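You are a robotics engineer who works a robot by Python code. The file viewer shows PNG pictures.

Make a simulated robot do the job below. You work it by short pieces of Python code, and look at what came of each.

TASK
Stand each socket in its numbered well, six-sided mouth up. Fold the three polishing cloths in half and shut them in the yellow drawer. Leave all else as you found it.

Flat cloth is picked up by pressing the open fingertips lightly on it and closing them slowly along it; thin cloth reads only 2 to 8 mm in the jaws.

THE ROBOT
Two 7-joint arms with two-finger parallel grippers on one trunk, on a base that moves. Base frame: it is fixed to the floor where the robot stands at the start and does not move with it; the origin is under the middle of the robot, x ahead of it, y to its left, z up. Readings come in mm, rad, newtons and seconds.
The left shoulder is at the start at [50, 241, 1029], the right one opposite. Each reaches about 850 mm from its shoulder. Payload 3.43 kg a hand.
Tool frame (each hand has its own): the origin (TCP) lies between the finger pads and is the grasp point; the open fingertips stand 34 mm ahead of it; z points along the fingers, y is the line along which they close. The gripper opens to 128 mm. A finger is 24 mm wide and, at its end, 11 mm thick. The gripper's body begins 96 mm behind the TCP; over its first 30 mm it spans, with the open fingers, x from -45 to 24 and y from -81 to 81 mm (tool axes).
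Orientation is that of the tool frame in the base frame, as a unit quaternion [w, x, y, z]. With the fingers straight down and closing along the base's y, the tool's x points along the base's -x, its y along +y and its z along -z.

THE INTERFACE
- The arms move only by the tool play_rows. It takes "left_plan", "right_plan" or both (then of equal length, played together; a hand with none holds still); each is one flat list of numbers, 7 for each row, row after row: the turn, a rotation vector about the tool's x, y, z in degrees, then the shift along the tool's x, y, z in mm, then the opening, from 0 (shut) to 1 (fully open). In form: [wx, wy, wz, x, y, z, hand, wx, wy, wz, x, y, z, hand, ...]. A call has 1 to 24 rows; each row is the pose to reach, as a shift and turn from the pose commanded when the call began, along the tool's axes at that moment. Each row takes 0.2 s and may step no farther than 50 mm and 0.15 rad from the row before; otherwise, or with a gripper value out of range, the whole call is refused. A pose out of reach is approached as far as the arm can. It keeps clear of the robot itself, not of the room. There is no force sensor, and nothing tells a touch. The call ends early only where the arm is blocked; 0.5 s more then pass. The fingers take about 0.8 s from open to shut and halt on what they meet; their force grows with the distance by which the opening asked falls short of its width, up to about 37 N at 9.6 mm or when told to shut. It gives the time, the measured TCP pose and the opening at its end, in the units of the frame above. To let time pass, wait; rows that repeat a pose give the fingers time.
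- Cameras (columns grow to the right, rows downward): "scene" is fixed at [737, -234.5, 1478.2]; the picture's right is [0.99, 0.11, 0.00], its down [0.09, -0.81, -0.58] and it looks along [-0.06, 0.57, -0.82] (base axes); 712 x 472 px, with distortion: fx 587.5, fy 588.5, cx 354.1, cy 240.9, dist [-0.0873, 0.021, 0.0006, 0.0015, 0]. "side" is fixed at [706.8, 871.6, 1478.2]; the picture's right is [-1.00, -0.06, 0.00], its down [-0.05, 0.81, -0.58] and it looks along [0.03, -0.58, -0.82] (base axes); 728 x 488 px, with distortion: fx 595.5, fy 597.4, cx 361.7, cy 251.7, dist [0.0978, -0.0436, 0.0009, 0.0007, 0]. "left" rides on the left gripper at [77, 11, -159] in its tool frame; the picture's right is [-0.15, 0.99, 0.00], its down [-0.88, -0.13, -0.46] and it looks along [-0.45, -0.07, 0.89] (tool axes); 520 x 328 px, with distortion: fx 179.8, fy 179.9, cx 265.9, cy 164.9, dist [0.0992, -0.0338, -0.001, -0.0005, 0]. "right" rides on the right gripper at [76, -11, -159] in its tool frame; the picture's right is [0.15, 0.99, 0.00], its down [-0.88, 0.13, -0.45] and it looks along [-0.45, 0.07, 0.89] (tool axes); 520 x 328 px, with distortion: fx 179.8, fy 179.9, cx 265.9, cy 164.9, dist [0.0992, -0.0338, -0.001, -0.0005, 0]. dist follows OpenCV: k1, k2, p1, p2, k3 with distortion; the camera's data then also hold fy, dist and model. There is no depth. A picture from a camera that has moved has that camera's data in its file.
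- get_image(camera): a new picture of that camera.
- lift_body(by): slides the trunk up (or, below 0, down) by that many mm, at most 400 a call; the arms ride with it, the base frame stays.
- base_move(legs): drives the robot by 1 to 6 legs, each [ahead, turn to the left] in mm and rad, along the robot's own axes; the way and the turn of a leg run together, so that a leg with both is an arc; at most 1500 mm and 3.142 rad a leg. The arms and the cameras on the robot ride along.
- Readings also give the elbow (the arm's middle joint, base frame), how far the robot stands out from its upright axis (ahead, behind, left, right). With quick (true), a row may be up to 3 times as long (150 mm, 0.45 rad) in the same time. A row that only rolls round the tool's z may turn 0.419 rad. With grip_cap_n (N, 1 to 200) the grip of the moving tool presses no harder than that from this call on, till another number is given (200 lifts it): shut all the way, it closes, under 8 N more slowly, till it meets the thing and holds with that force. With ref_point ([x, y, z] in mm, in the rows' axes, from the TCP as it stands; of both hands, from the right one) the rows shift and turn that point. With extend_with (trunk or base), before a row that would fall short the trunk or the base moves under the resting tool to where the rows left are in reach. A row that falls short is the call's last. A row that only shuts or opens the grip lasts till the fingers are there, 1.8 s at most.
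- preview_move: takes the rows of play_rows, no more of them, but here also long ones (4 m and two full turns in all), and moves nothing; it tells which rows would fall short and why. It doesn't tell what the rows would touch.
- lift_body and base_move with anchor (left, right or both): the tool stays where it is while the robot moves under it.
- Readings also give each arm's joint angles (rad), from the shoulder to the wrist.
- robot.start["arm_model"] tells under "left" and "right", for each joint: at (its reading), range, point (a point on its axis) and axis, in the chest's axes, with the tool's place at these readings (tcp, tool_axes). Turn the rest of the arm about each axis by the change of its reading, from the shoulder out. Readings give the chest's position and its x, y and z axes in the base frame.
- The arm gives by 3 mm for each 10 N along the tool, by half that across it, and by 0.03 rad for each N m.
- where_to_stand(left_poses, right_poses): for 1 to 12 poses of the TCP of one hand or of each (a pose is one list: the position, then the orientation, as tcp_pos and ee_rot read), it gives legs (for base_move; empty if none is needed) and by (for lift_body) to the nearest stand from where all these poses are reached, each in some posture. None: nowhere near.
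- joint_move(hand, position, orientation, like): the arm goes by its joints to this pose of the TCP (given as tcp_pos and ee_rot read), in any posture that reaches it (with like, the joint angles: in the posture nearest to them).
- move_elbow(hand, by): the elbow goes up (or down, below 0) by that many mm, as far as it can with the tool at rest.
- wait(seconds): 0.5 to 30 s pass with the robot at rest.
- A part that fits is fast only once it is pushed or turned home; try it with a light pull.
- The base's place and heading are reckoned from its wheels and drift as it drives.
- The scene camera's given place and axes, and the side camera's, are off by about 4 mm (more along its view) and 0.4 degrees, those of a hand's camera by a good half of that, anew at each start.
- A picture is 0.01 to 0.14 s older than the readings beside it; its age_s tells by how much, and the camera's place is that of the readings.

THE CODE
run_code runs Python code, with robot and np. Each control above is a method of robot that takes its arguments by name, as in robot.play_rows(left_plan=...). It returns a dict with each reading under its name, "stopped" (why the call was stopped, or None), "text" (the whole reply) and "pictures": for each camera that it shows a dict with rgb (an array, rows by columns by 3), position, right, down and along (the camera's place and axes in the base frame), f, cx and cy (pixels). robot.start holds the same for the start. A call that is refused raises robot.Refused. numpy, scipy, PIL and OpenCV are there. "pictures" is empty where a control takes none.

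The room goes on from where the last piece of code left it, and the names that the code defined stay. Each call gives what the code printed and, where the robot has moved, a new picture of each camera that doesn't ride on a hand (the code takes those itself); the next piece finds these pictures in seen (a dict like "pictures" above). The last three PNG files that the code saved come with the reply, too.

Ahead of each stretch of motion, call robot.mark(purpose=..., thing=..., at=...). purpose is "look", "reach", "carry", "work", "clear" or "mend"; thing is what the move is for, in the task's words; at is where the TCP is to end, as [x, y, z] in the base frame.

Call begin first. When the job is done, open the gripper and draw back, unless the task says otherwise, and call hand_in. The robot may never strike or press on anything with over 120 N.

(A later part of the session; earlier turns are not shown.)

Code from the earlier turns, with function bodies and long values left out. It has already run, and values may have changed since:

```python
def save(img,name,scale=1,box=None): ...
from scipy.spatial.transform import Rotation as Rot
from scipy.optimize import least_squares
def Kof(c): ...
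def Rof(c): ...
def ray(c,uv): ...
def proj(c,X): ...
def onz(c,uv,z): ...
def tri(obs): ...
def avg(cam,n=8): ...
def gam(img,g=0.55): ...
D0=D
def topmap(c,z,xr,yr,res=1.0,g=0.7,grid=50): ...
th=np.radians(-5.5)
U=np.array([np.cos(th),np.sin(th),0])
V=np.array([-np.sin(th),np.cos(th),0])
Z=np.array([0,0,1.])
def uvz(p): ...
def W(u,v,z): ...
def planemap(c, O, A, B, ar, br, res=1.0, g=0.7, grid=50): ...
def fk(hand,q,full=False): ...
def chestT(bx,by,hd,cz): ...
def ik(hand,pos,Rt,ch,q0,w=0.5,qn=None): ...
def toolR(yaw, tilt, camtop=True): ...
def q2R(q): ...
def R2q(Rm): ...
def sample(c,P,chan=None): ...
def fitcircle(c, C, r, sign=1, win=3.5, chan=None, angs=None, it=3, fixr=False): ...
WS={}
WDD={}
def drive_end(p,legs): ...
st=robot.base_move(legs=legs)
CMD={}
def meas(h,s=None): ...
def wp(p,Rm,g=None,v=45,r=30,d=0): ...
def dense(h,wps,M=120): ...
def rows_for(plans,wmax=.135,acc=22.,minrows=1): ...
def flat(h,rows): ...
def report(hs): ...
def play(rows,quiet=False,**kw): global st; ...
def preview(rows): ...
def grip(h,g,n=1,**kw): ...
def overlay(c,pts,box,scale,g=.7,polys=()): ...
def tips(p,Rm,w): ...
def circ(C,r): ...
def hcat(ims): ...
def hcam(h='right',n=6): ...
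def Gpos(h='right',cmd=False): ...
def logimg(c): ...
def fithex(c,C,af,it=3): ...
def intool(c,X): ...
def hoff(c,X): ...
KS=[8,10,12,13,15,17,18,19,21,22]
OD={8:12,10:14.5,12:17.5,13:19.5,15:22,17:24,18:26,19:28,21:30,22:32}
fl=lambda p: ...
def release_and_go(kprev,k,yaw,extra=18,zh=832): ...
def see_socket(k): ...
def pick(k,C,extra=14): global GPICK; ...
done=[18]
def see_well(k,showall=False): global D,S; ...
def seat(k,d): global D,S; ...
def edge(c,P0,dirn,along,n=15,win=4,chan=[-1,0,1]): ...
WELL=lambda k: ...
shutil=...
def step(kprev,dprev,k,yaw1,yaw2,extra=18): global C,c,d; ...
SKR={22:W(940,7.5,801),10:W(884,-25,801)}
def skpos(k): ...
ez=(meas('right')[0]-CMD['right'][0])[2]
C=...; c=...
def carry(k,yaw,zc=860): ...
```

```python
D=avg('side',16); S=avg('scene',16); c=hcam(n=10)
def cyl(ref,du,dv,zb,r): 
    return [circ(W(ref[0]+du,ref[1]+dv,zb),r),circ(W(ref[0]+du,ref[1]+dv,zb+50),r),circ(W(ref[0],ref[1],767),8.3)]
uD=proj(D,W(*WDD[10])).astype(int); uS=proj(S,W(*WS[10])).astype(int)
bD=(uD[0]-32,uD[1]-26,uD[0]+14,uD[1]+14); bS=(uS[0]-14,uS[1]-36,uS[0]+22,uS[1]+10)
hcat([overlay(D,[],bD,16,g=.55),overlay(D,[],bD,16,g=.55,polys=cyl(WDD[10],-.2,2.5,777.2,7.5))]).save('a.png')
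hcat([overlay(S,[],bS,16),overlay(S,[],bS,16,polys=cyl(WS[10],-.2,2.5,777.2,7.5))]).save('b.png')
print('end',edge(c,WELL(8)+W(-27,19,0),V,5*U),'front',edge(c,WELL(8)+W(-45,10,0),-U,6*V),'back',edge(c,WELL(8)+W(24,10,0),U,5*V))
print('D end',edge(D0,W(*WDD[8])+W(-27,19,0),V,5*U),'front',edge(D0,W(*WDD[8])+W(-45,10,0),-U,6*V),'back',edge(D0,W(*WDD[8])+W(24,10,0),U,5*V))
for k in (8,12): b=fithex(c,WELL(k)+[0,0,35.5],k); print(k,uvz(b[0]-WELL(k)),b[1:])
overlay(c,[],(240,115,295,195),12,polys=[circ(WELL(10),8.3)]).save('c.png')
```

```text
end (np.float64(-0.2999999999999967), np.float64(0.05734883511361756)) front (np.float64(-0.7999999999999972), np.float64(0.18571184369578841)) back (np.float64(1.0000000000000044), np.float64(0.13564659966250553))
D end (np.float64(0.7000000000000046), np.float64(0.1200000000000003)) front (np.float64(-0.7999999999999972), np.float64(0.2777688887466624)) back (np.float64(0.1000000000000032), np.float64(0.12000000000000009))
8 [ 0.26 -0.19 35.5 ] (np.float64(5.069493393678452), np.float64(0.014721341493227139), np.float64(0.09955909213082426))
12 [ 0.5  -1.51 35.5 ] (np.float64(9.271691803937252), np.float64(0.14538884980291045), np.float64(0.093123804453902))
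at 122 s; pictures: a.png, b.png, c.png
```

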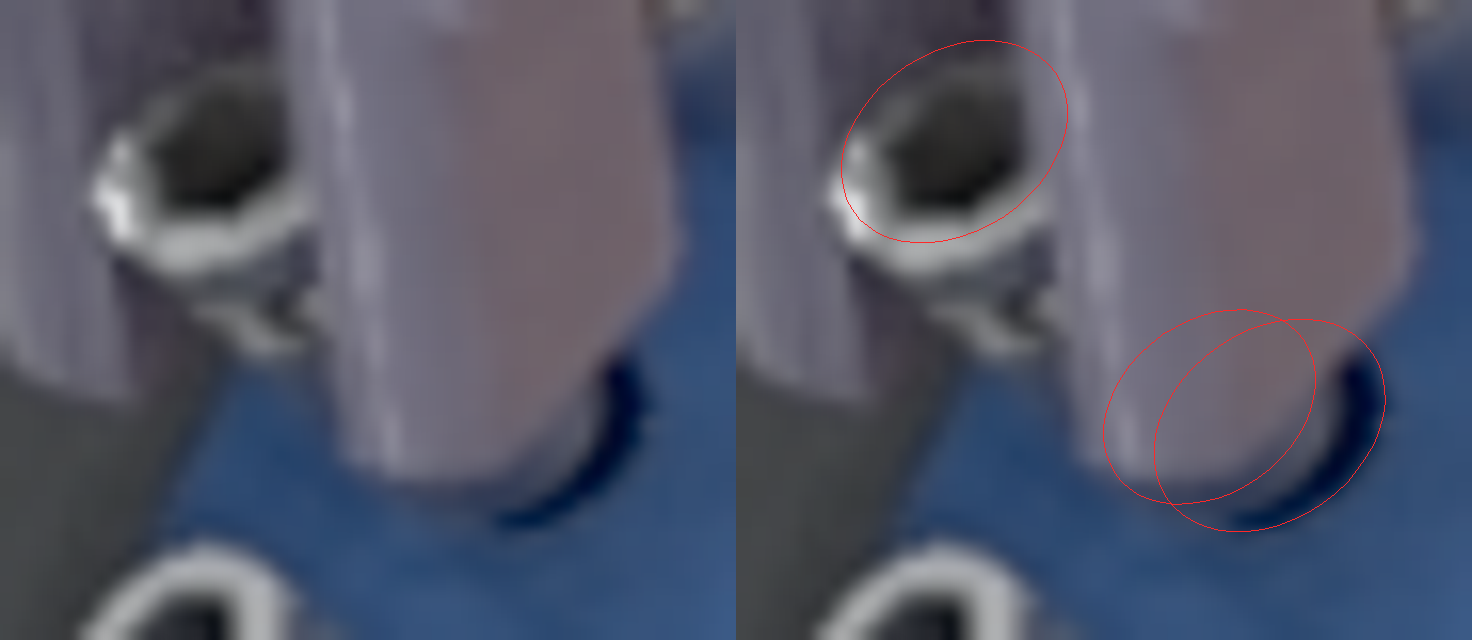

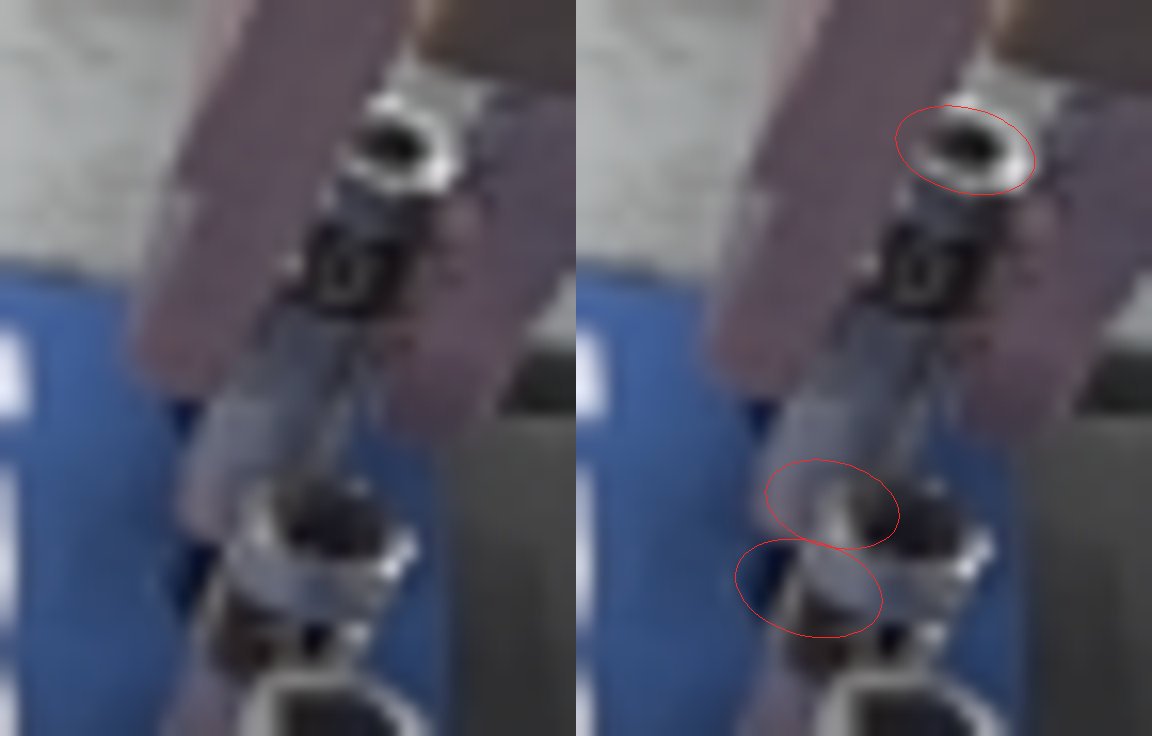

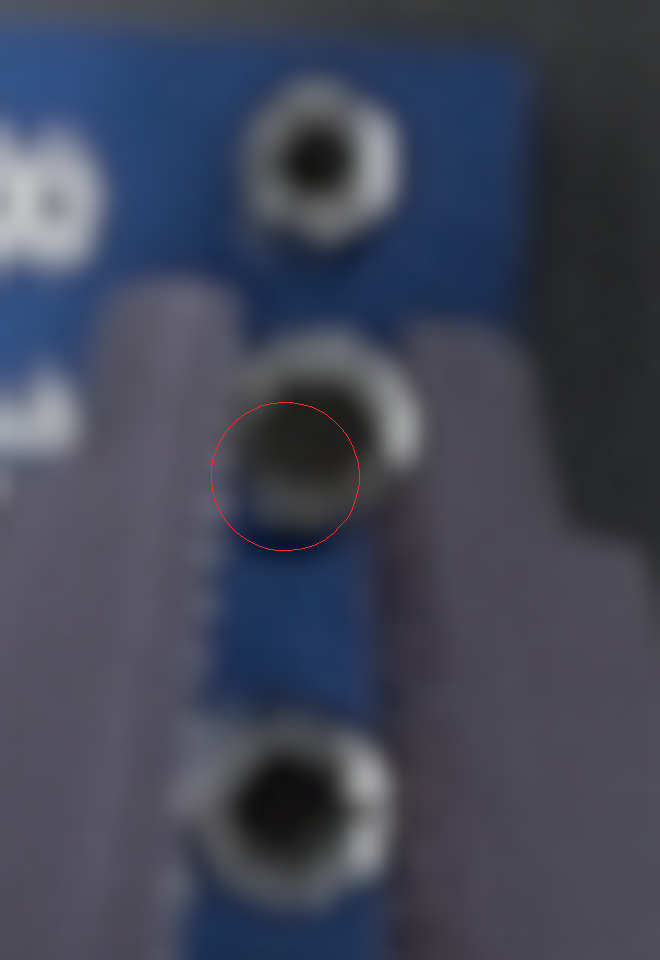

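```python
ref=WDD[10]
for zb in (777.2,775.5):
    f=fitcircle(D,W(ref[0]-2,ref[1]+4,zb),7.5,-1,win=2.2,chan=[1,0,0],angs=np.radians(np.linspace(95,190,40)),fixr=True,it=4); print('D bottom',zb,uvz(f[0])-ref,f[2:])
for zt in (827.2,826):
    a=fithex(D,W(ref[0],ref[1]+4,zt),10); b=fithex(S,W(WS[10][0],WS[10][1]+2.5,zt),10); print('top',zt,'D',uvz(a[0])-ref,'S',uvz(b[0])-WS[10])
# same reading for seated sockets, as a check
for k in (8,13,15):
  for zt in (803,):
    a=fithex(D,W(WDD[k][0],WDD[k][1],zt),k); print(k,'D',uvz(a[0])-WDD[k],a[1:])
```

```text
D bottom 777.2 [-2.31  3.55 10.2 ] (np.float64(0.10157285909442848), np.float64(0.9))
D bottom 775.5 [-1.45  3.05  8.5 ] (np.float64(0.11169937506287742), np.float64(0.9))
top 827.2 D [-0.83  3.17 60.2 ] S [ 0.15  2.98 60.2 ]
top 826 D [-0.17  2.77 59.  ] S [ 0.56  4.57 59.  ]
8 D [-0.4   0.37 36.  ] (np.float64(6.1513350194071075), np.float64(0.0467361606649079), np.float64(0.0863744454935862))
13 D [-0.08 -0.43 36.  ] (np.float64(11.029264986719951), np.float64(0.2303738924056127), np.float64(0.20262029792807068))
15 D [-0.07 -0.98 36.  ] (np.float64(14.380027822326278), np.float64(0.5129467936286419), np.float64(0.2721388765579942))
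at 122 s; pictures: none, as the robot has not moved
```

```python
seat(10,(-.8,3.1))
```

```text
4 rows
t=123.4 right tcp uvz [966.54 710.61 814.  ] err [1.09 0.35 1.09] rot err mrad [ 7.3 -1.4  3.2] w 14.8 q [-1.16  2.43  0.66  1.   -0.63  0.9  -0.74] elbow [ 765.  395. 1111.] cz 1028.7
in hand: hex [ 2.23 -1.15 14.52] [8.01 0.11 0.14] outer [ 2.63 -0.97 14.52] [16.93  0.14  0.78]
at 123 s; pictures: scene, side, c.png
```

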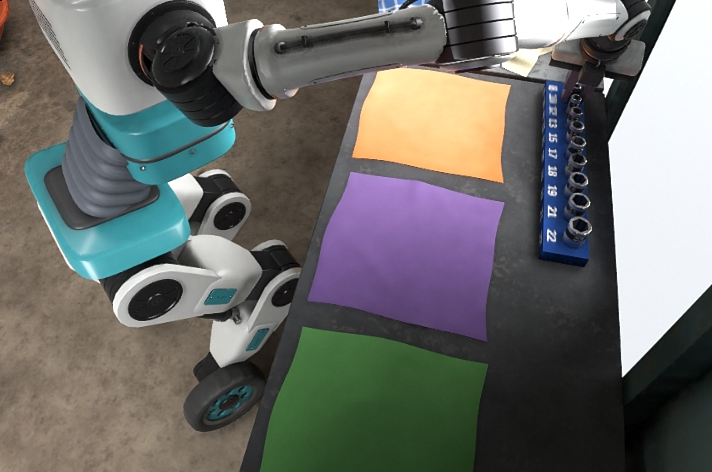

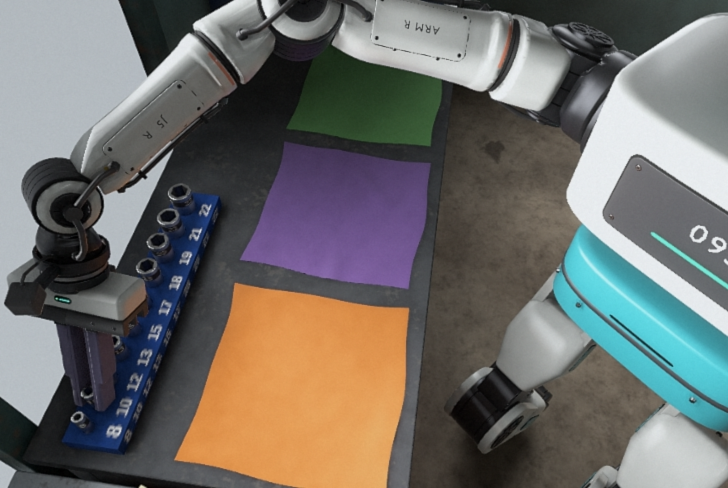

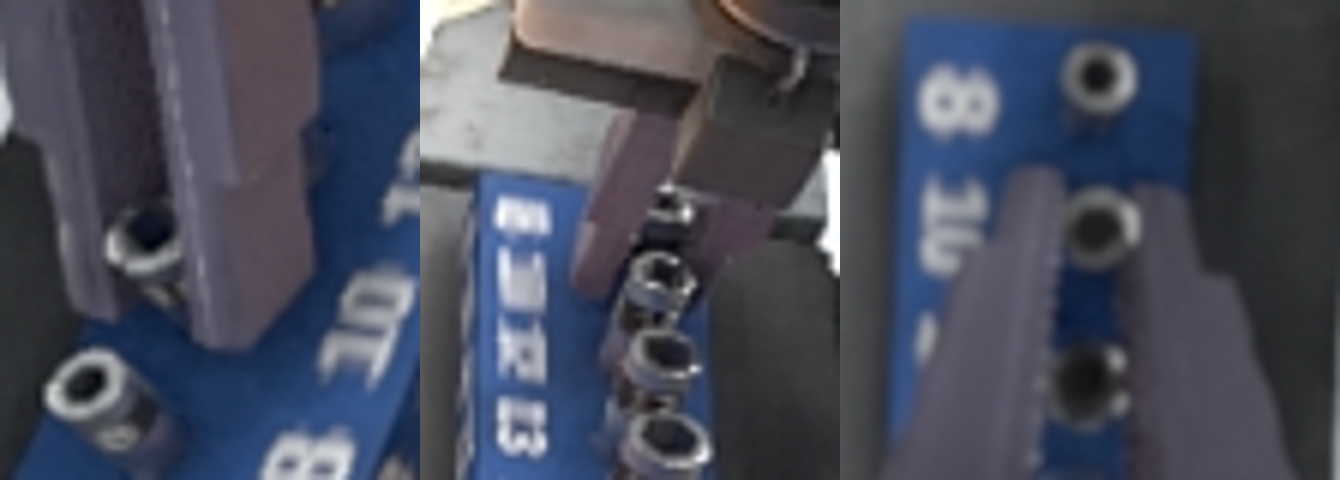

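```python
S=avg('scene',4); D=avg('side',4)
cp=np.array(st['chest position']); ca=np.array(st['chest axes'])
cpw=cp+W(10,-14,0); cpw[2]=0   # robot's axis in the fixed cameras' frame
RB=lambda x,y,z: cpw+x*ca[0]+y*ca[1]+z*Z
def rb(X): d=X-cpw; return np.array([d@ca[0],d@ca[1],X[2]])
def onplane(c,uv,n,P): d=ray(c,uv); t=(P-c['position'])@n/(d@n); return c['position']+t*d
save(gam(S,.8),'a.png',3,(0,0,340,440)); save(gam(D,.8),'b.png',3,(420,0,728,488))
def epi(c1,uv,zs=(300,400,500,600,700,800,900,1000,1100,1200)):
    return [(z,tuple(rb(onz(c1,uv,z))[:2].round())) for z in zs]
for nm,c_,uv in [('S chest teal corner',S,(233,143)),('D teal corner',D,(555,288)),('D white top corner',D,(569,195)),('S knee',S,(285,290)),('D knee',D,(500,428)),('S hip',S,(155,298)),('S pelvis front',S,(186,240)),('S wheel',S,(230,405))]:
    print(nm,[(z,int(p[0]),int(p[1])) for z,p in epi(c_,uv)])
```

```text
S chest teal corner [(300, 290, 357), (400, 254, 261), (500, 217, 164), (600, 181, 68), (700, 144, -29), (800, 108, -125), (900, 71, -222), (1000, 35, -319), (1100, -2, -415), (1200, -38, -512)]
D teal corner [(300, -217, -232), (400, -149, -209), (500, -80, -185), (600, -11, -161), (700, 57, -137), (800, 126, -113), (900, 195, -89), (1000, 264, -65), (1100, 332, -41), (1200, 401, -17)]
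D white top corner [(300, -463, -393), (400, -373, -355), (500, -284, -318), (600, -194, -280), (700, -105, -243), (800, -15, -205), (900, 75, -168), (1000, 164, -130), (1100, 254, -93), (1200, 343, -55)]
S knee [(300, 148, -130), (400, 124, -185), (500, 99, -240), (600, 75, -296), (700, 50, -351), (800, 26, -406), (900, 1, -461), (1000, -23, -516), (1100, -48, -572), (1200, -72, -627)]
D knee [(300, 121, -90), (400, 161, -79), (500, 201, -67), (600, 241, -55), (700, 281, -43), (800, 321, -31), (900, 361, -19), (1000, 401, -8), (1100, 441, 4), (1200, 481, 16)]
S hip [(300, -107, 34), (400, -110, -35), (500, -113, -104), (600, -116, -174), (700, -118, -243), (800, -121, -312), (900, -124, -381), (1000, -127, -450), (1100, -130, -519), (1200, -132, -588)]
S pelvis front [(300, 29, 138), (400, 14, 60), (500, 0, -18), (600, -14, -96), (700, -29, -174), (800, -43, -252), (900, -57, -330), (1000, -72, -408), (1100, -86, -486), (1200, -100, -564)]
S wheel [(300, -95, -292), (400, -99, -334), (500, -103, -375), (600, -106, -416), (700, -110, -458), (800, -114, -499), (900, -118, -541), (1000, -122, -582), (1100, -126, -624), (1200, -129, -665)]
at 123 s; pictures: a.png, b.png
```

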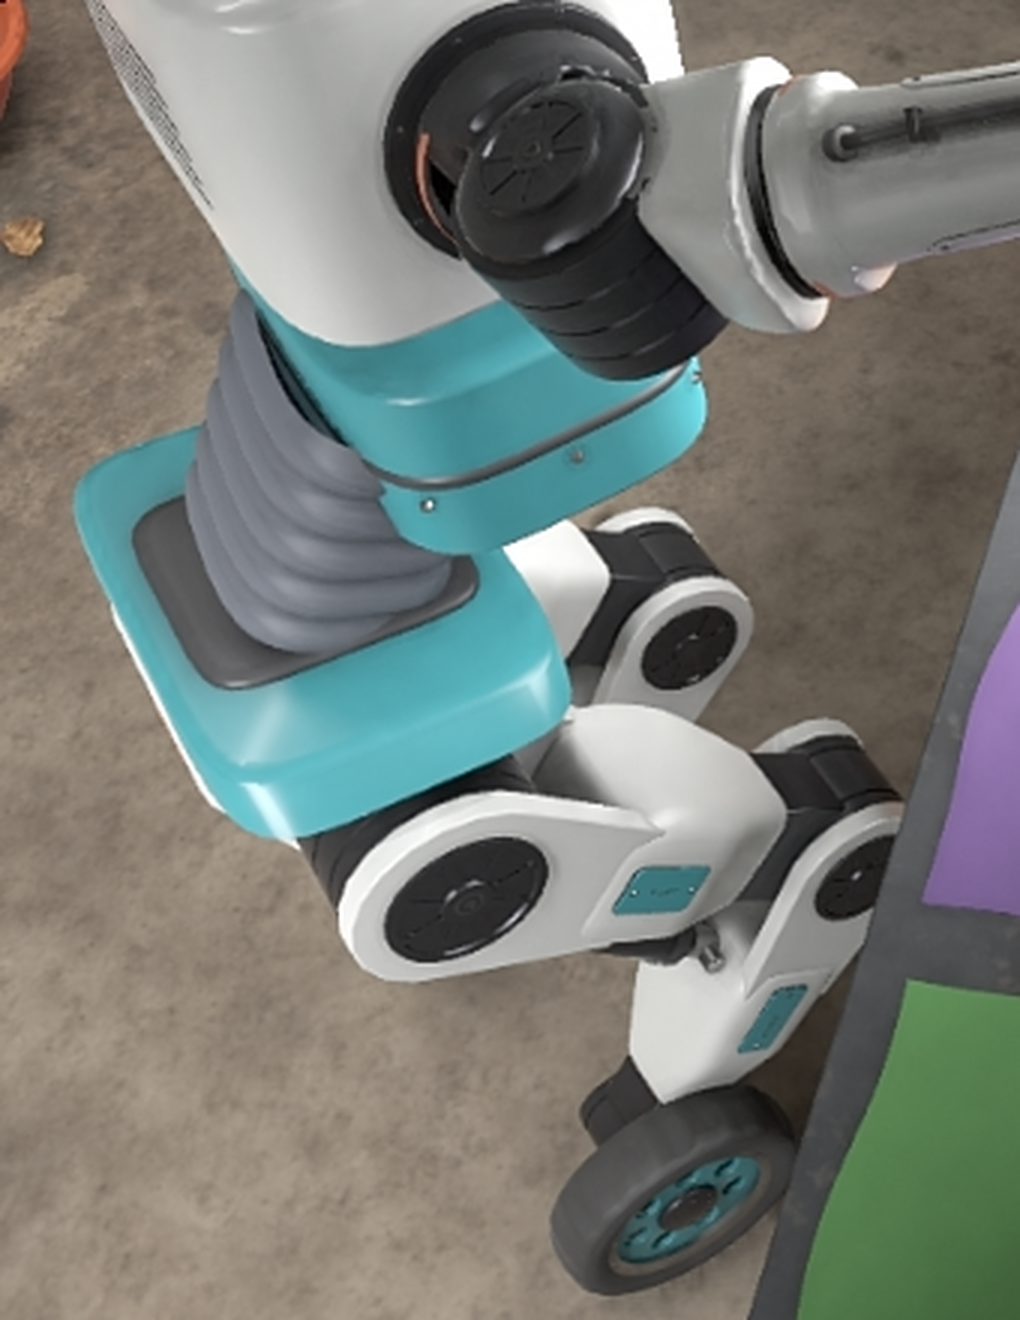

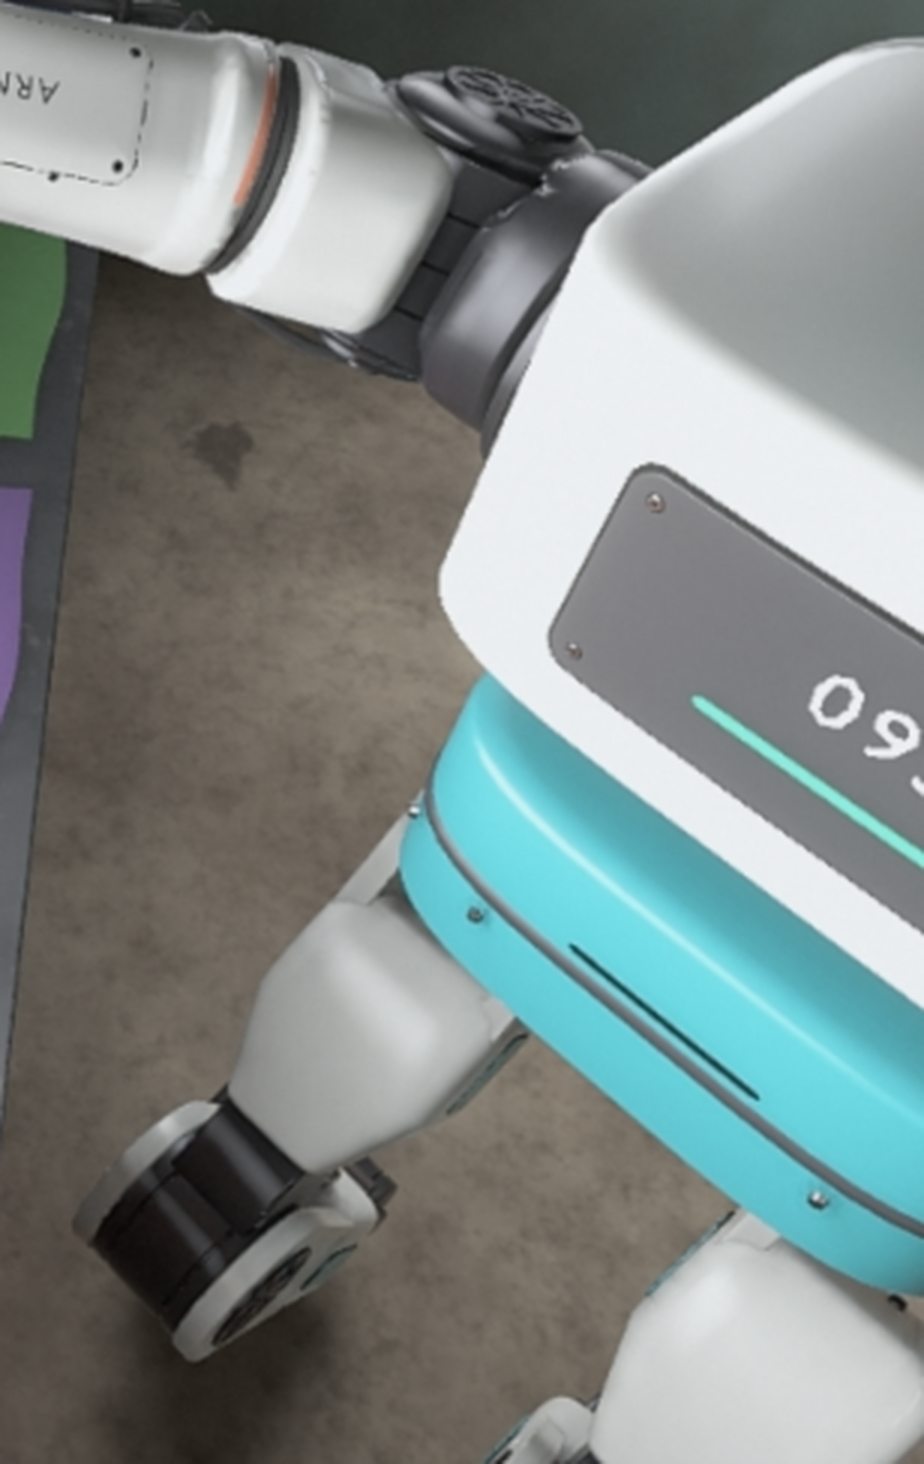

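```python
def pinchR(lean_v=0,lean_u=0,yaw=0):
    # closing along u, camera on the +v side; lean_v/lean_u: wrist toward +v/+u (deg)
    R0_=toolR(90,0)
    return Rot.from_rotvec(Z*np.radians(yaw)).as_matrix()@Rot.from_rotvec(V*np.radians(lean_u)).as_matrix()@Rot.from_rotvec(-U*np.radians(lean_v)).as_matrix()@R0_
def stand(u,v,hd,cz=1028.7): return chestT(*W(u,v,0)[:2],th+np.radians(hd),cz)
def show(h,nm,pos,Rt,ch,q0):
    q,e=ik(h,pos,Rt,ch,np.array(q0,float)); P=fk(h,q,True)[2]; Pw=P@ch[1].T+ch[0]
    print(h,nm,q,round(e,1),'elbow',uvz(Pw[3]).round(),'wrist(chest)',P[5].round()); return q
print(uvz(pinchR().T),uvz(pinchR(20).T)[2],uvz(pinchR(0,20).T)[2])
qR=[1.4,.9,-1.4,1.3,-1.6,1.4,-.5]; qL=[1.4,.9,1.4,1.3,1.6,-1.4,-1.]
for nm,ch,vc,lv in [('purple',stand(225,363,0),363,(0,0)),('orange',stand(225,363,15),650,(0,0)),('green',stand(225,363,-15),80,(0,10))]:
    show('left',nm,W(735,vc+95,785),pinchR(lv[0]),ch,qL); show('right',nm,W(735,vc-95,785),pinchR(lv[1]),ch,qR)
for nm,ch,vc in [('lay mid',stand(225,363,0),363),('lay left',stand(225,363,15),590),('lay right',stand(225,363,-15),140)]:
    show('left',nm,W(470,vc+95,675),pinchR(),ch,qL); show('right',nm,W(470,vc-95,675),pinchR(),ch,qR)
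ch=stand(10,363,0)
for u in (520,580,350):
    show('left','handle',W(u,375,670),pinchR(0,-75,-35),ch,[.3,.7,.8,1.6,1.5,-.3,-1.])
ch=stand(10,363,0); qrest=show('right','rest',W(350,40,900),pinchR(),ch,[1.0,1.3,-1.2,1.9,-1.6,1.4,-.8])
ch=(np.array(st['chest position']),np.array(st['chest axes']).T)
q0=np.array(st['right_joint angles']); Rm=CMD['right'][1]
q1,e=ik('right',CMD['right'][0]+W(-30,0,80),Rm,ch,q0); print(q1,e)
for s in np.linspace(0,1,7):
    p,Rt,P,_=fk('right',q1+(qrest-q1)*s,True); print(uvz(ch[1]@p+ch[0]).round(),uvz(ch[1]@Rt[:,2]),uvz(ch[1]@P[3]+ch[0]).round())
```

```text
[[ 0.  1.  0.]
 [ 1. -0.  0.]
 [ 0.  0. -1.]] [ 0.   -0.34 -0.94] [-0.34  0.   -0.94]
left purple [ 1.13  0.27 -0.94  1.45  1.05 -1.98 -0.64] 0.0 elbow [555. 672. 912.] wrist(chest) [510.  95.  -8.]
right purple [ 1.51  0.4  -1.5   1.45 -1.63  1.61 -0.52] 0.0 elbow [ 567.   18. 1012.] wrist(chest) [510. -95.  -8.]
left orange [ 1.13  0.33 -0.62  1.1   0.77 -1.98 -1.45] 0.0 elbow [454. 766. 916.] wrist(chest) [592. 237.  -8.]
right orange [ 1.53 -0.13 -1.51  0.84 -1.65  1.59 -0.35] 0.0 elbow [ 614.  280. 1016.] wrist(chest) [542.  53.  -8.]
left green [ 1.29 -0.19 -0.99  0.86  0.93 -1.83 -0.43] 0.0 elbow [599. 435. 956.] wrist(chest) [541. -50.  -8.]
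right green [ 1.55  0.48 -1.58  1.16 -1.74  1.62 -1.15] 0.0 elbow [ 453.  -78. 1024.] wrist(chest) [ 580. -194.  -11.]
left lay mid [ 0.62  0.51 -1.19  2.36  0.84 -1.98 -0.04] 0.0 elbow [444. 738. 805.] wrist(chest) [ 245.   95. -118.]
right lay mid [ 1.13  0.57 -1.67  2.36 -2.07  1.6   0.23] 0.0 elbow [521. -28. 912.] wrist(chest) [ 245.  -95. -118.]
left lay left [ 0.25  0.78 -0.49  2.27  0.88 -1.94 -0.97] 0.0 elbow [227. 833. 814.] wrist(chest) [ 320.  248. -118.]
right lay left [ 1.18  0.03 -1.65  1.87 -1.97  1.6   0.54] 0.0 elbow [609. 229. 909.] wrist(chest) [ 271.   64. -118.]
left lay right [ 0.75 -0.   -1.31  1.88  0.8  -1.98  0.3 ] 0.0 elbow [538. 508. 805.] wrist(chest) [ 270.  -60. -118.]
right lay right [ 1.22  1.11 -1.63  2.27 -1.94  1.39 -0.63] 0.0 elbow [ 281. -180.  974.] wrist(chest) [ 319. -244. -118.]
left handle [-0.03  0.17 -0.48  1.78  0.43 -0.38 -1.87] 0.0 elbow [ 69. 648. 721.] wrist(chest) [ 323.  143. -298.]
left handle [ 0.17  0.17 -0.51  1.58  0.53 -0.35 -1.88] 0.0 elbow [128. 647. 729.] wrist(chest) [ 383.  143. -298.]
left handle [-0.59  0.19 -0.48  2.13  0.31 -0.24 -2.01] 0.0 elbow [-96. 654. 765.] wrist(chest) [ 153.  143. -298.]
right rest [ 1.41  1.27 -0.99  2.17 -1.36  1.95 -0.65] 0.0 elbow [ 167. -170. 1022.] wrist(chest) [ 340. -323.  107.]
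[-0.93  2.43  0.6   1.16 -0.67  0.98 -0.61] 0.0008225253369366029
[935. 710. 893.] [ 0.04  0.42 -0.91] [ 748.  375. 1161.]
[955. 571. 940.] [ 0.09  0.33 -0.94] [ 725.  280. 1188.]
[924. 472. 934.] [ 0.01  0.29 -0.96] [ 701.  199. 1167.]
[867. 437. 902.] [-0.13  0.28 -0.95] [ 692.  152. 1113.]
[805. 453. 877.] [-0.24  0.23 -0.94] [ 703.  148. 1054.]
[753. 487. 877.] [-0.22  0.12 -0.97] [ 729.  182. 1018.]
[722. 514. 900.] [ 0.  0. -1.] [ 758.  238. 1023.]
at 123 s; pictures: none, as the robot has not moved
```

```python
done.append(10)
Rm=CMD['right'][1]; p0=CMD['right'][0]
chs=stand(10,363,0); ch=(np.array(st['chest position']),np.array(st['chest axes']).T)
pr=ch[1]@(chs[1].T@(W(350,40,900)-chs[0]))+ch[0]; Rr=ch[1]@chs[1].T@pinchR()
robot.mark(purpose='clear',thing='socket 10',at=fl(pr))
grip('right',(14.8+9)/128.2,quiet=True)
play(rows_for({'right':[wp(p0+[0,0,60],Rm,r=22),wp(p0+W(-20,-25,85),Rm,.3)]}))
def jmove(h,p,Rt,like):
    global st
    st=robot.joint_move(hand=h,position=fl(p),orientation=fl(R2q(Rt)),like=fl(like)); CMD[h]=(np.array(p,float),Rt); print(st['stopped']); report([h])
jmove('right',pr,Rr,[1.1,1.25,-1.1,2.17,-1.5,1.7,-.65])
S=avg('scene',8); D=avg('side',8)
hcat([overlay(S,[],(520,60,620,275),4),overlay(D,[],(50,170,240,460),3)]).save('a.png')
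for k in KS:
    a=fithex(D,W(WDD[k][0],WDD[k][1],803),k); b=fithex(S,W(WS[k][0],WS[k][1],803),k); print(k,'D',uvz(a[0])[:2]-WDD[k][:2],'S',uvz(b[0])[:2]-WS[k][:2])
```

```text
4 rows
t=125.8 right tcp uvz [946.54 685.68 897.9 ] err [ 1.09  0.42 -0.01] rot err mrad [-1.4 -3.   1.2] w 38.5 q [-0.89  2.38  0.58  1.17 -0.68  1.   -0.64] elbow [ 749.  356. 1161.] cz 1028.6
None
t=130.6 right tcp uvz [722.25 514.09 899.7 ] err [ 0.44  0.13 -0.4 ] rot err mrad [ 2.8 -3.2 -0.8] w 38.5 q [ 1.31  1.26 -0.88  2.18 -1.38  1.97 -0.64] elbow [ 758.  241. 1013.] cz 1029.4
8 D [-0.36  0.42] S [-0.57  1.27]
10 D [ 0.38 -0.55] S [1.08 0.73]
12 D [-0.31  0.02] S [-0.27  1.5 ]
13 D [-0.04 -0.43] S [0.23 0.69]
15 D [-0.08  0.06] S [-0.27  1.47]
17 D [ 0.71 -0.02] S [1.01 1.29]
18 D [-0.52 -0.03] S [-0.46  1.25]
19 D [-0.26 -0.66] S [0.36 0.73]
21 D [0.46 0.12] S [0.68 1.55]
22 D [ 0.11 -1.2 ] S [0.14 0.29]
at 131 s; pictures: scene, side, a.png
```

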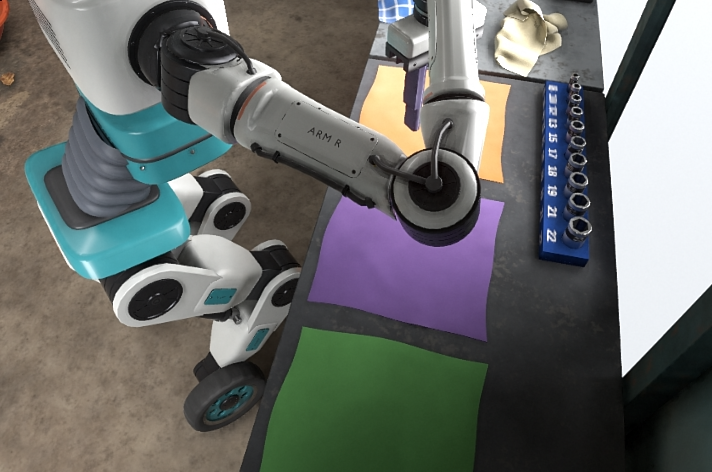

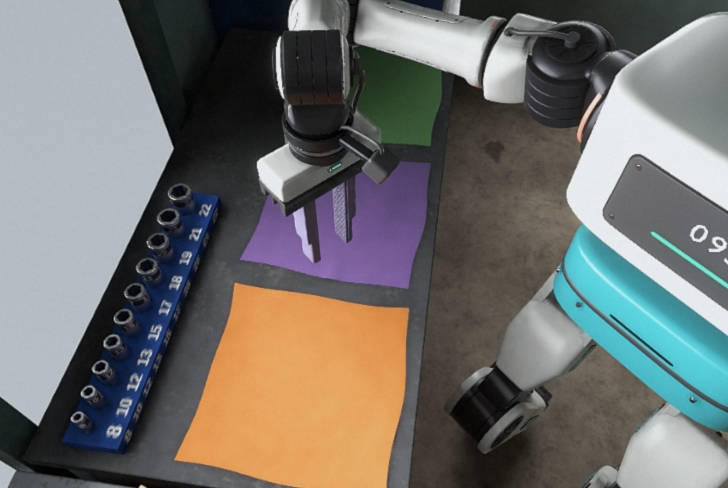

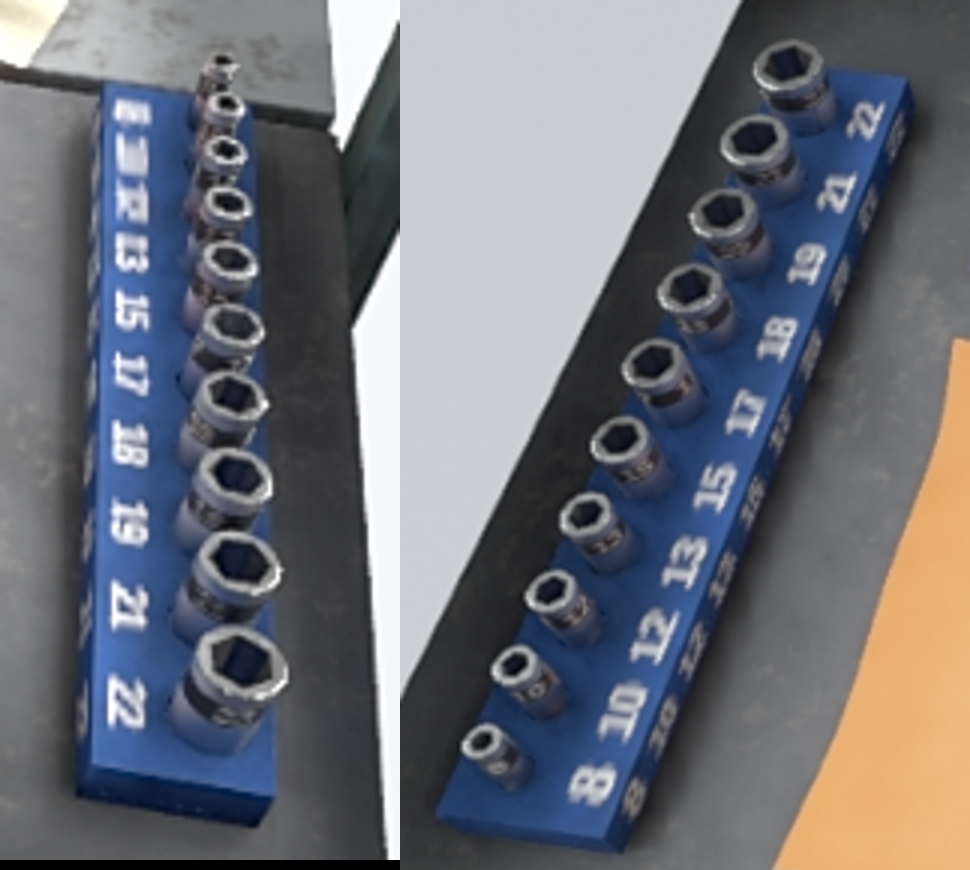

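```python
def odo(): return np.array([st['chest position'][0],st['chest position'][1],np.arctan2(st['chest axes'][0][1],st['chest axes'][0][0])])
o=odo(); print(uvz([o[0],o[1],0]),np.degrees(o[2]-th),st['robot x, y, heading'])
goal=np.r_[W(10,360,0)[:2],th]
s=least_squares(lambda p:(drive_end(o,[[p[0],0],[p[1],p[2]]])-goal)*[1,1,500],[-10,-250,-.85]); print(s.x)
legs=[[float(s.x[0]+s.x[1]),float(s.x[2])]]
Rc=Rot.from_rotvec([0,0,o[2]]).as_matrix(); el=Rc.T@(np.array(st['right_elbow'])-[o[0],o[1],0])
for f in np.linspace(0,1,9):
    e=drive_end(o,[[legs[0][0]*f,legs[0][1]*f]]); p=uvz(Rot.from_rotvec([0,0,e[2]]).as_matrix()@el+[e[0],e[1],0]); print(uvz([e[0],e[1],0])[:2].round(),p.round(),round(np.hypot(max(580-p[0],0),max(p[1]+78,0))))
```

```text
[254.81 473.3    0.  ] 48.518363846525965 [298.7, 449.3, 0.756]
[  -6.6  -271.77   -0.85]
[255. 473.] [ 758.  241. 1013.] 319
[230. 449.] [ 707.  164. 1013.] 242
[204. 426.] [ 647.   93. 1013.] 171
[175. 407.] [ 580.   29. 1013.] 107
[144. 391.] [ 507.  -28. 1013.] 89
[111. 379.] [ 428.  -76. 1013.] 152
[ 78. 370.] [ 345. -116. 1013.] 235
[ 43. 364.] [ 258. -147. 1013.] 322
[  9. 362.] [ 168. -169. 1013.] 412
at 131 s; pictures: none, as the robot has not moved
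```

```python
legs=[[-150,-np.radians(13)],[-147,-np.radians(35.5)]]
mn=1e9
for f in np.linspace(0,2,41):
    lg=[[legs[0][0]*min(f,1),legs[0][1]*min(f,1)],[legs[1][0]*max(f-1,0),legs[1][1]*max(f-1,0)]]
    e=drive_end(o,lg); p=uvz(Rot.from_rotvec([0,0,e[2]]).as_matrix()@el+[e[0],e[1],0]); mn=min(mn,np.hypot(max(580-p[0],0),max(p[1]+78,0)))
print(mn,uvz([e[0],e[1],0]))
def rebase(fn,**kw):
    # drive or lift, and carry the commanded hand poses along with the chest
    global st
    c0=np.array(st['chest position']); A0=np.array(st['chest axes']).T
    st=fn(**kw)
    c1=np.array(st['chest position']); A1=np.array(st['chest axes']).T
    a=np.arctan2(A1[1,0],A1[0,0])-np.arctan2(A0[1,0],A0[0,0]); Rz=Rot.from_rotvec([0,0,a]).as_matrix()
    for h in CMD: CMD[h]=(Rz@(CMD[h][0]-c0)+c1,Rz@CMD[h][1])
    o=odo(); print('stopped',st['stopped'],'base uv',uvz([o[0],o[1],0])[:2],'heading',round(np.degrees(o[2]-th),1)); report(['left','right'])
# the left hand's commanded pose was set before the first drive: take it from the reading
CMD['left']=meas('left')
if mn>110:
    robot.mark(purpose='reach',thing='yellow drawer',at=fl(W(580,375,670)))
    rebase(robot.base_move,legs=[[float(a),float(b)] for a,b in legs])
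    L2=hcam('left',6); R7=hcam('right',6); save(gam(L2,.7),'a.png',2.5); save(gam(R7,.7),'b.png',2.5)
```

```text
78.14721739555873 [  5.85 328.97   0.  ]
at 131 s; pictures: none, as the robot has not moved
```

```python
o=odo(); Rc=Rot.from_rotvec([0,0,o[2]]).as_matrix()
pr=Rc@np.array([490,-60,890])+[o[0],o[1],0]
rows=rows_for({'right':[wp(pr,CMD['right'][1],.5)]}); r=preview(rows)
if 'fall short' not in r['text']:
    robot.mark(purpose='clear',thing='sockets',at=fl(pr))
    play(rows)
    el=Rc.T@(np.array(st['right_elbow'])-[o[0],o[1],0])
    legs=[[-40,0.],[-245,-np.radians(48.5)]]; legs=[[-290.,-np.radians(48.5)]]
    mn=1e9
    for f in np.linspace(0,1,21):
        e=drive_end(o,[[legs[0][0]*f,legs[0][1]*f]]); p=uvz(Rot.from_rotvec([0,0,e[2]]).as_matrix()@el+[e[0],e[1],0]); mn=min(mn,np.hypot(max(580-p[0],0),max(p[1]+78,0)))
    print(mn,uvz([e[0],e[1],0]))
    if mn>120:
        robot.mark(purpose='reach',thing='yellow drawer',at=fl(W(580,375,670)))
        rebase(robot.base_move,legs=[[float(a),float(b)] for a,b in legs])
        L2=hcam('left',6); R7=hcam('right',6); save(gam(L2,.7),'a.png',2.5); save(gam(R7,.7),'b.png',2.5)
```

```text
9 rows: every row is in reach
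9 rows
t=132.8 right tcp uvz [624.08 801.2  889.8 ] err [-0.24  0.55 -0.2 ] rot err mrad [-3.5 -2.7 -3.5] w 63.7 q [ 1.69  0.31 -1.43  1.43 -1.48  1.77 -0.43] elbow [ 723.  525. 1067.] cz 1028.9
226.17784064680322 [ -1.74 357.64   0.  ]
stopped None base uv [ -6.01 355.56] heading -1.1
t=135.4 left tcp uvz [420.51 753.57 827.9 ] err [-0.21 -0.02  0.5 ] rot err mrad [-0.8  0.2 -2.1] w 128.2 q [-0.6   2.05  0.44  1.82  1.91 -1.28  0.44] elbow [ 153.  865. 1143.] cz 1028.9
t=135.4 right tcp uvz [482.93 285.8  890.4 ] err [ 0.09 -0.41  0.4 ] rot err mrad [-1.4 -1.1 -3.9] w 63.7 q [ 1.69  0.32 -1.43  1.44 -1.49  1.76 -0.43] elbow [ 337.   30. 1067.] cz 1028.9
at 135 s; pictures: scene, side, a.png, b.png
```

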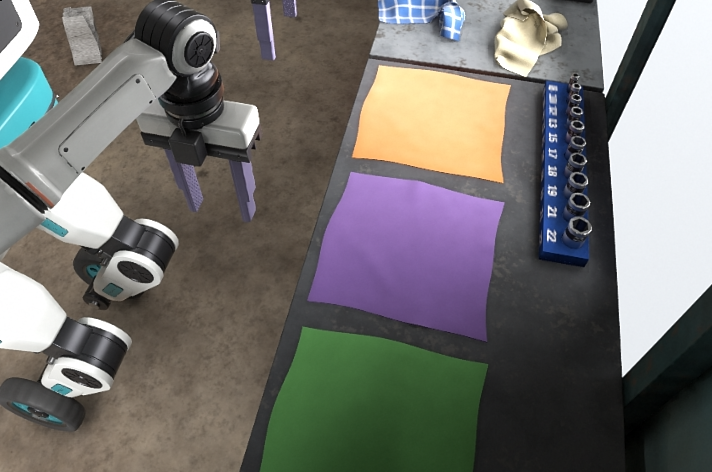

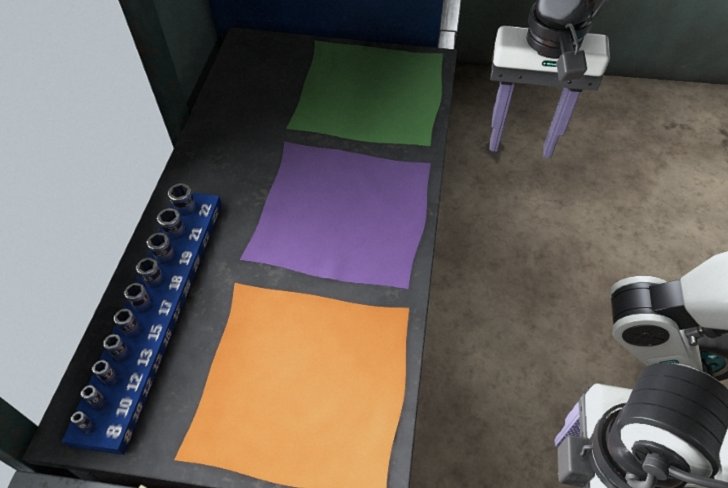

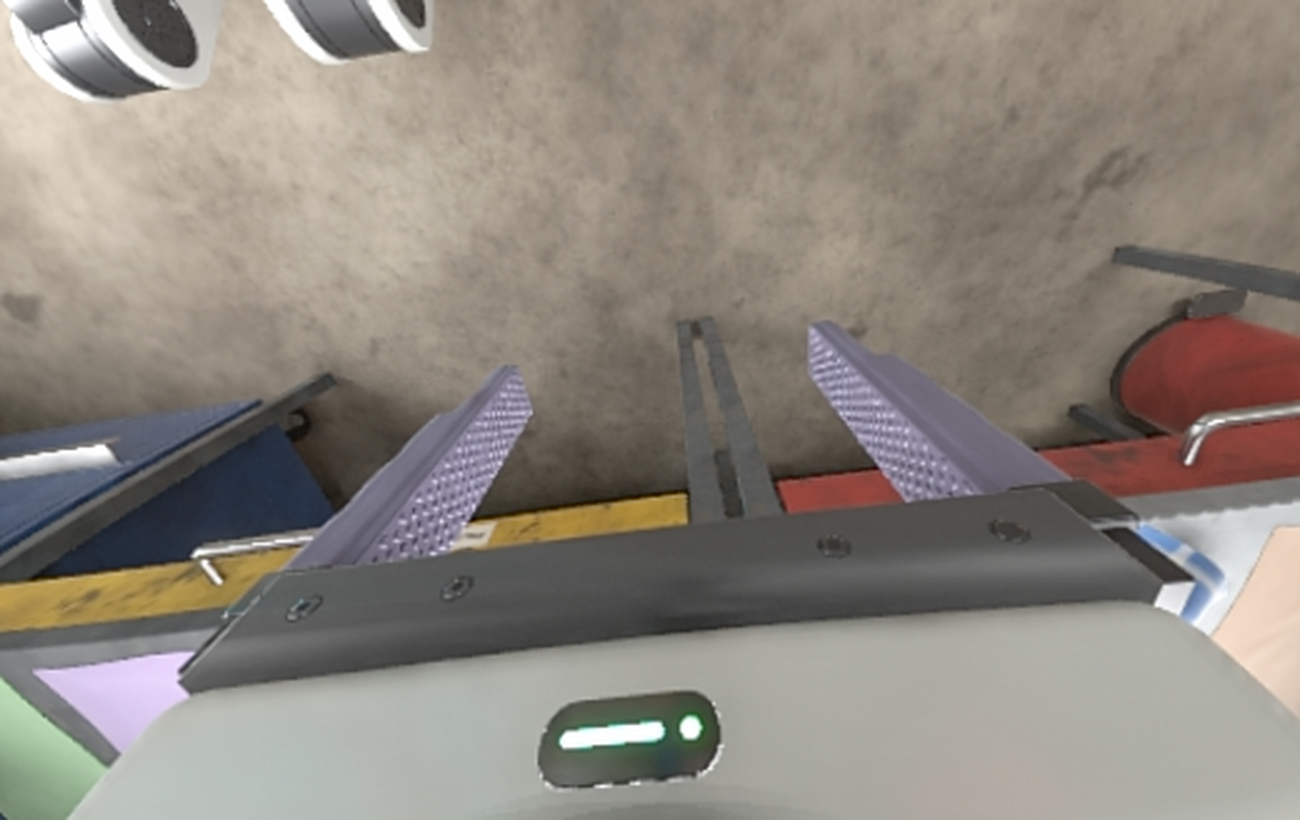

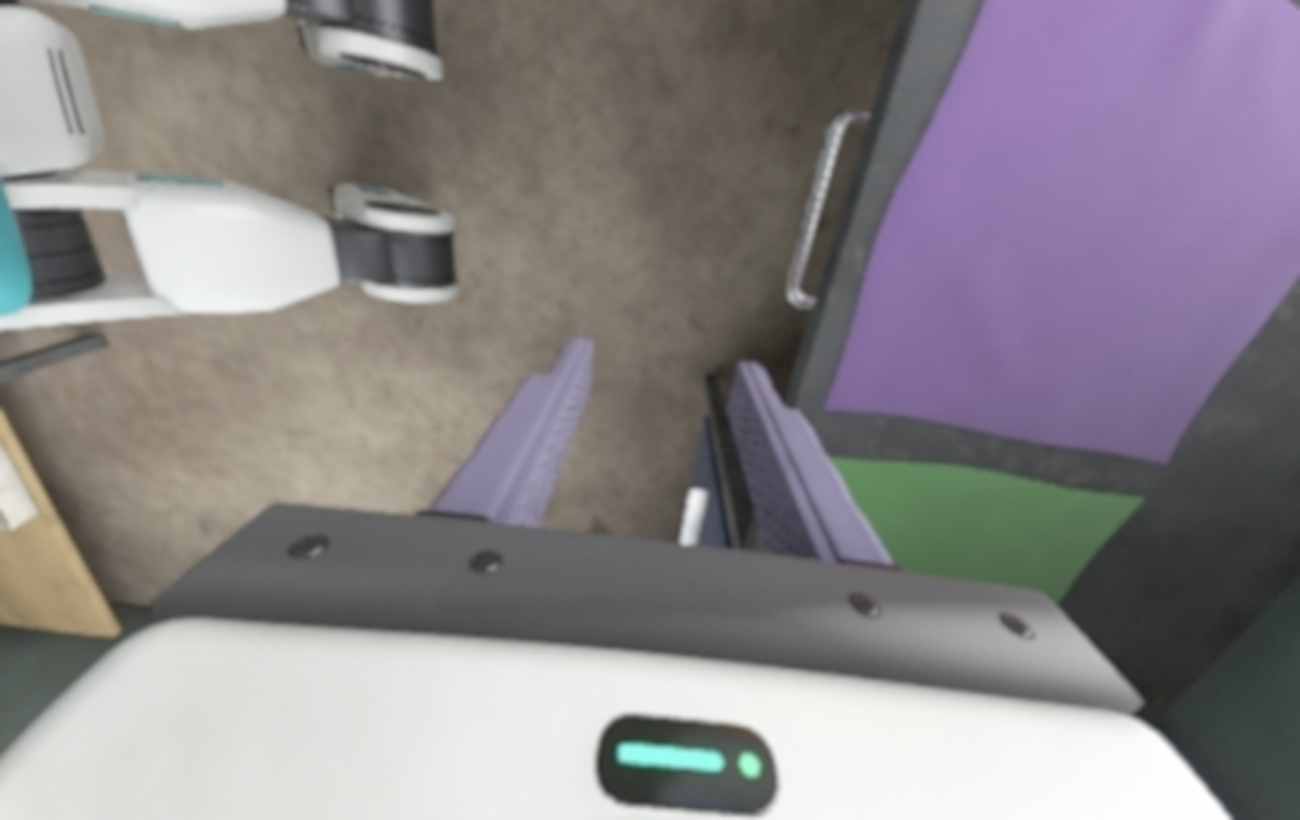

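```python
q=lambda x,y:np.array([x,y])/2.5-.3
X,r=tri([(L2,q(199,554)),(R7,q(793,299))]); print('handle right bend',uvz(X),r); hz=X[2]
X,r=tri([(L2,q(33,672)),(R7,q(826,410))]); print('purple near right',uvz(X),r)
for p in ((795,290),(815,210),(838,128),(868,116)): print('bar',uvz(onz(R7,q(*p),hz)))
for p in ((215,550),(310,539),(220,583)): print('barL',uvz(onz(L2,q(*p),hz)))
for p in ((790,395),(915,5)): print('edge',uvz(onz(R7,q(*p),751)))
for p in ((826,410),(1167,463),(1145,498)): print('corner',uvz(onz(R7,q(*p),752)))
for p in ((688,495),(500,516),(40,583)): print('drawer bottom',[uvz(onplane(L2,q(*p),U,W(u,0,0))).round() for u in (600,610,620)])
for p in ((10,632),(210,610)): print('drawer top',[uvz(onplane(L2,q(*p),U,W(u,0,0))).round() for u in (582,600)])
print('leg foot',uvz(onz(L2,q(686,322),0)),uvz(onz(L2,q(333,377),0)))
hcat([overlay(L2,[],(60,195,220,260),6),overlay(R7,[],(300,30,370,135),6)]).save('a.png')
```

```text
handle right bend [592.7  283.87 648.49] [array([0.9, 1.1]), array([-1.6,  0.2])]
purple near right [607.21 228.56 750.96] [array([0.7, 0.9]), array([-1.2,  0.1])]
bar [595.62 292.44 648.49]
bar [594.48 354.43 648.49]
bar [595.16 407.93 648.49]
bar [614.18 416.98 648.49]
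barL [587.2  300.5  648.49]
barL [590.31 388.81 648.49]
barL [626.55 281.02 648.49]
edge [580.37 237.65 751.  ]
edge [585.08 448.2  751.  ]
corner [608.86 229.45 752.  ]
corner [864.44 217.22 752.  ]
corner [867.61 185.33 752.  ]
drawer bottom [array([600., 745., 651.]), array([610., 744., 638.]), array([620., 743., 624.])]
drawer bottom [array([600., 563., 643.]), array([610., 555., 629.]), array([620., 547., 616.])]
drawer bottom [array([600., 106., 646.]), array([610.,  81., 633.]), array([620.,  55., 619.])]
drawer top [array([582., 198., 729.]), array([600., 155., 710.])]
drawer top [array([582., 376., 731.]), array([600., 347., 712.])]
leg foot [622.73 766.01   0.  ] [625.97 -47.94   0.  ]
at 135 s; pictures: a.png
```

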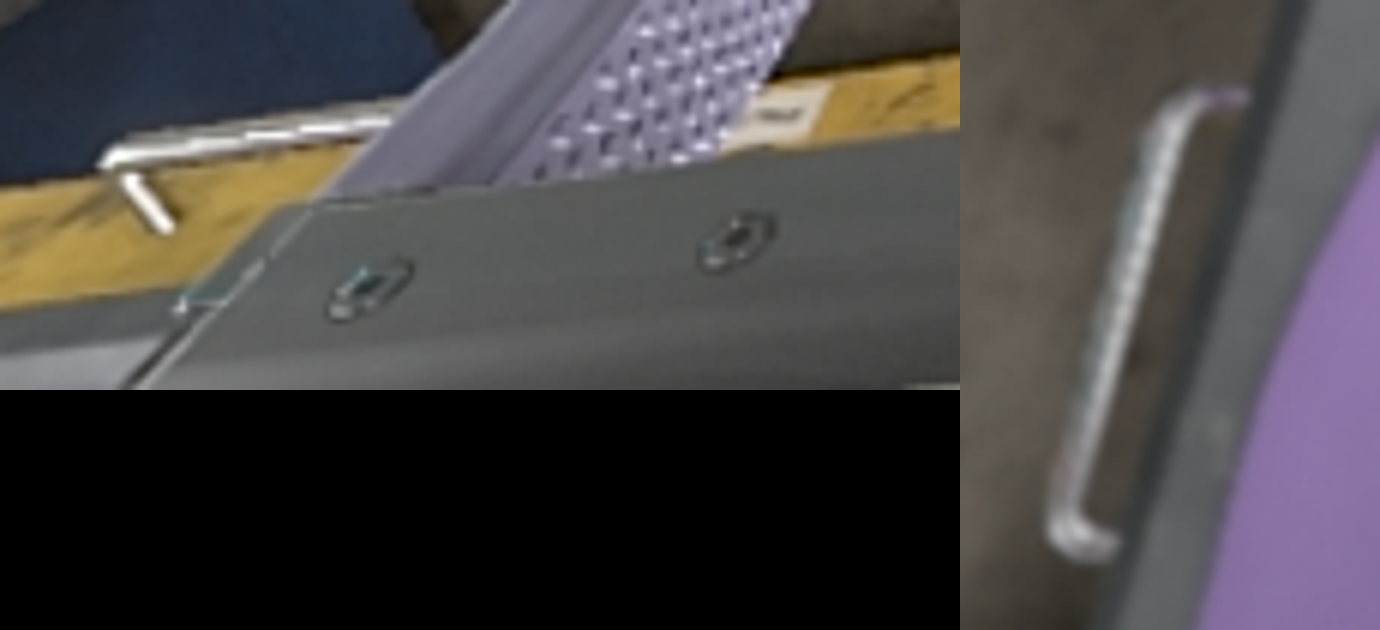

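```python
def handleR(yaw,pitch):
    p=np.radians(pitch); a=np.radians(yaw); y=np.sin(p)*U+np.cos(p)*Z; z=np.cos(a)*(np.cos(p)*U-np.sin(p)*Z)-np.sin(a)*V
    return np.c_[np.cross(y,z),y,z]
ch=(np.array(st['chest position']),np.array(st['chest axes']).T)
RH=handleR(32,12); bar=W(592,362,648)
pre=bar-(15+70)*RH[:,2]
qpre=show('left','pre',pre,RH,ch,[.3,.6,-.9,1.7,1.0,-.6,-1.6])
qq=qpre
for du in (0,-120,-250): qq=show('left',du,bar+du*U-15*RH[:,2],RH,ch,qq)
q0=np.array(st['left_joint angles'])
for s in np.linspace(0,1,7):
    p,Rt,P,_=fk('left',q0+(qpre-q0)*s,True); print(uvz(ch[1]@p+ch[0]).round(),uvz(ch[1]@Rt[:,2]),uvz(ch[1]@P[3]+ch[0]).round())
```

```text
left pre [-0.02  0.29 -0.47  1.71  0.59 -0.17 -1.81] 0.0 elbow [ 62. 674. 729.] wrist(chest) [ 328.  183. -324.]
left 0 [ 0.19  0.18 -0.55  1.44  0.61 -0.12 -1.82] 0.0 elbow [123. 640. 731.] wrist(chest) [ 387.  147. -337.]
left -120 [-0.21  0.17 -0.47  1.79  0.47 -0.15 -1.89] 0.0 elbow [  2. 639. 725.] wrist(chest) [ 267.  145. -337.]
left -250 [-0.6   0.22 -0.5   2.01  0.39  0.01 -1.97] 0.0 elbow [-109.  655.  768.] wrist(chest) [ 137.  142. -337.]
[421. 754. 828.] [-0.  0. -1.] [ 153.  865. 1142.]
[434. 812. 772.] [ 0.21 -0.07 -0.98] [ 101.  899. 1074.]
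[438. 828. 701.] [ 0.38 -0.13 -0.91] [ 60. 904. 992.]
[448. 790. 632.] [ 0.53 -0.2  -0.82] [ 36. 881. 906.]
[471. 698. 587.] [ 0.67 -0.3  -0.68] [ 30. 831. 827.]
[500. 563. 592.] [ 0.78 -0.42 -0.47] [ 40. 760. 766.]
[521. 407. 663.] [ 0.83 -0.53 -0.18] [ 62. 674. 729.]
at 135 s; pictures: none, as the robot has not moved
```

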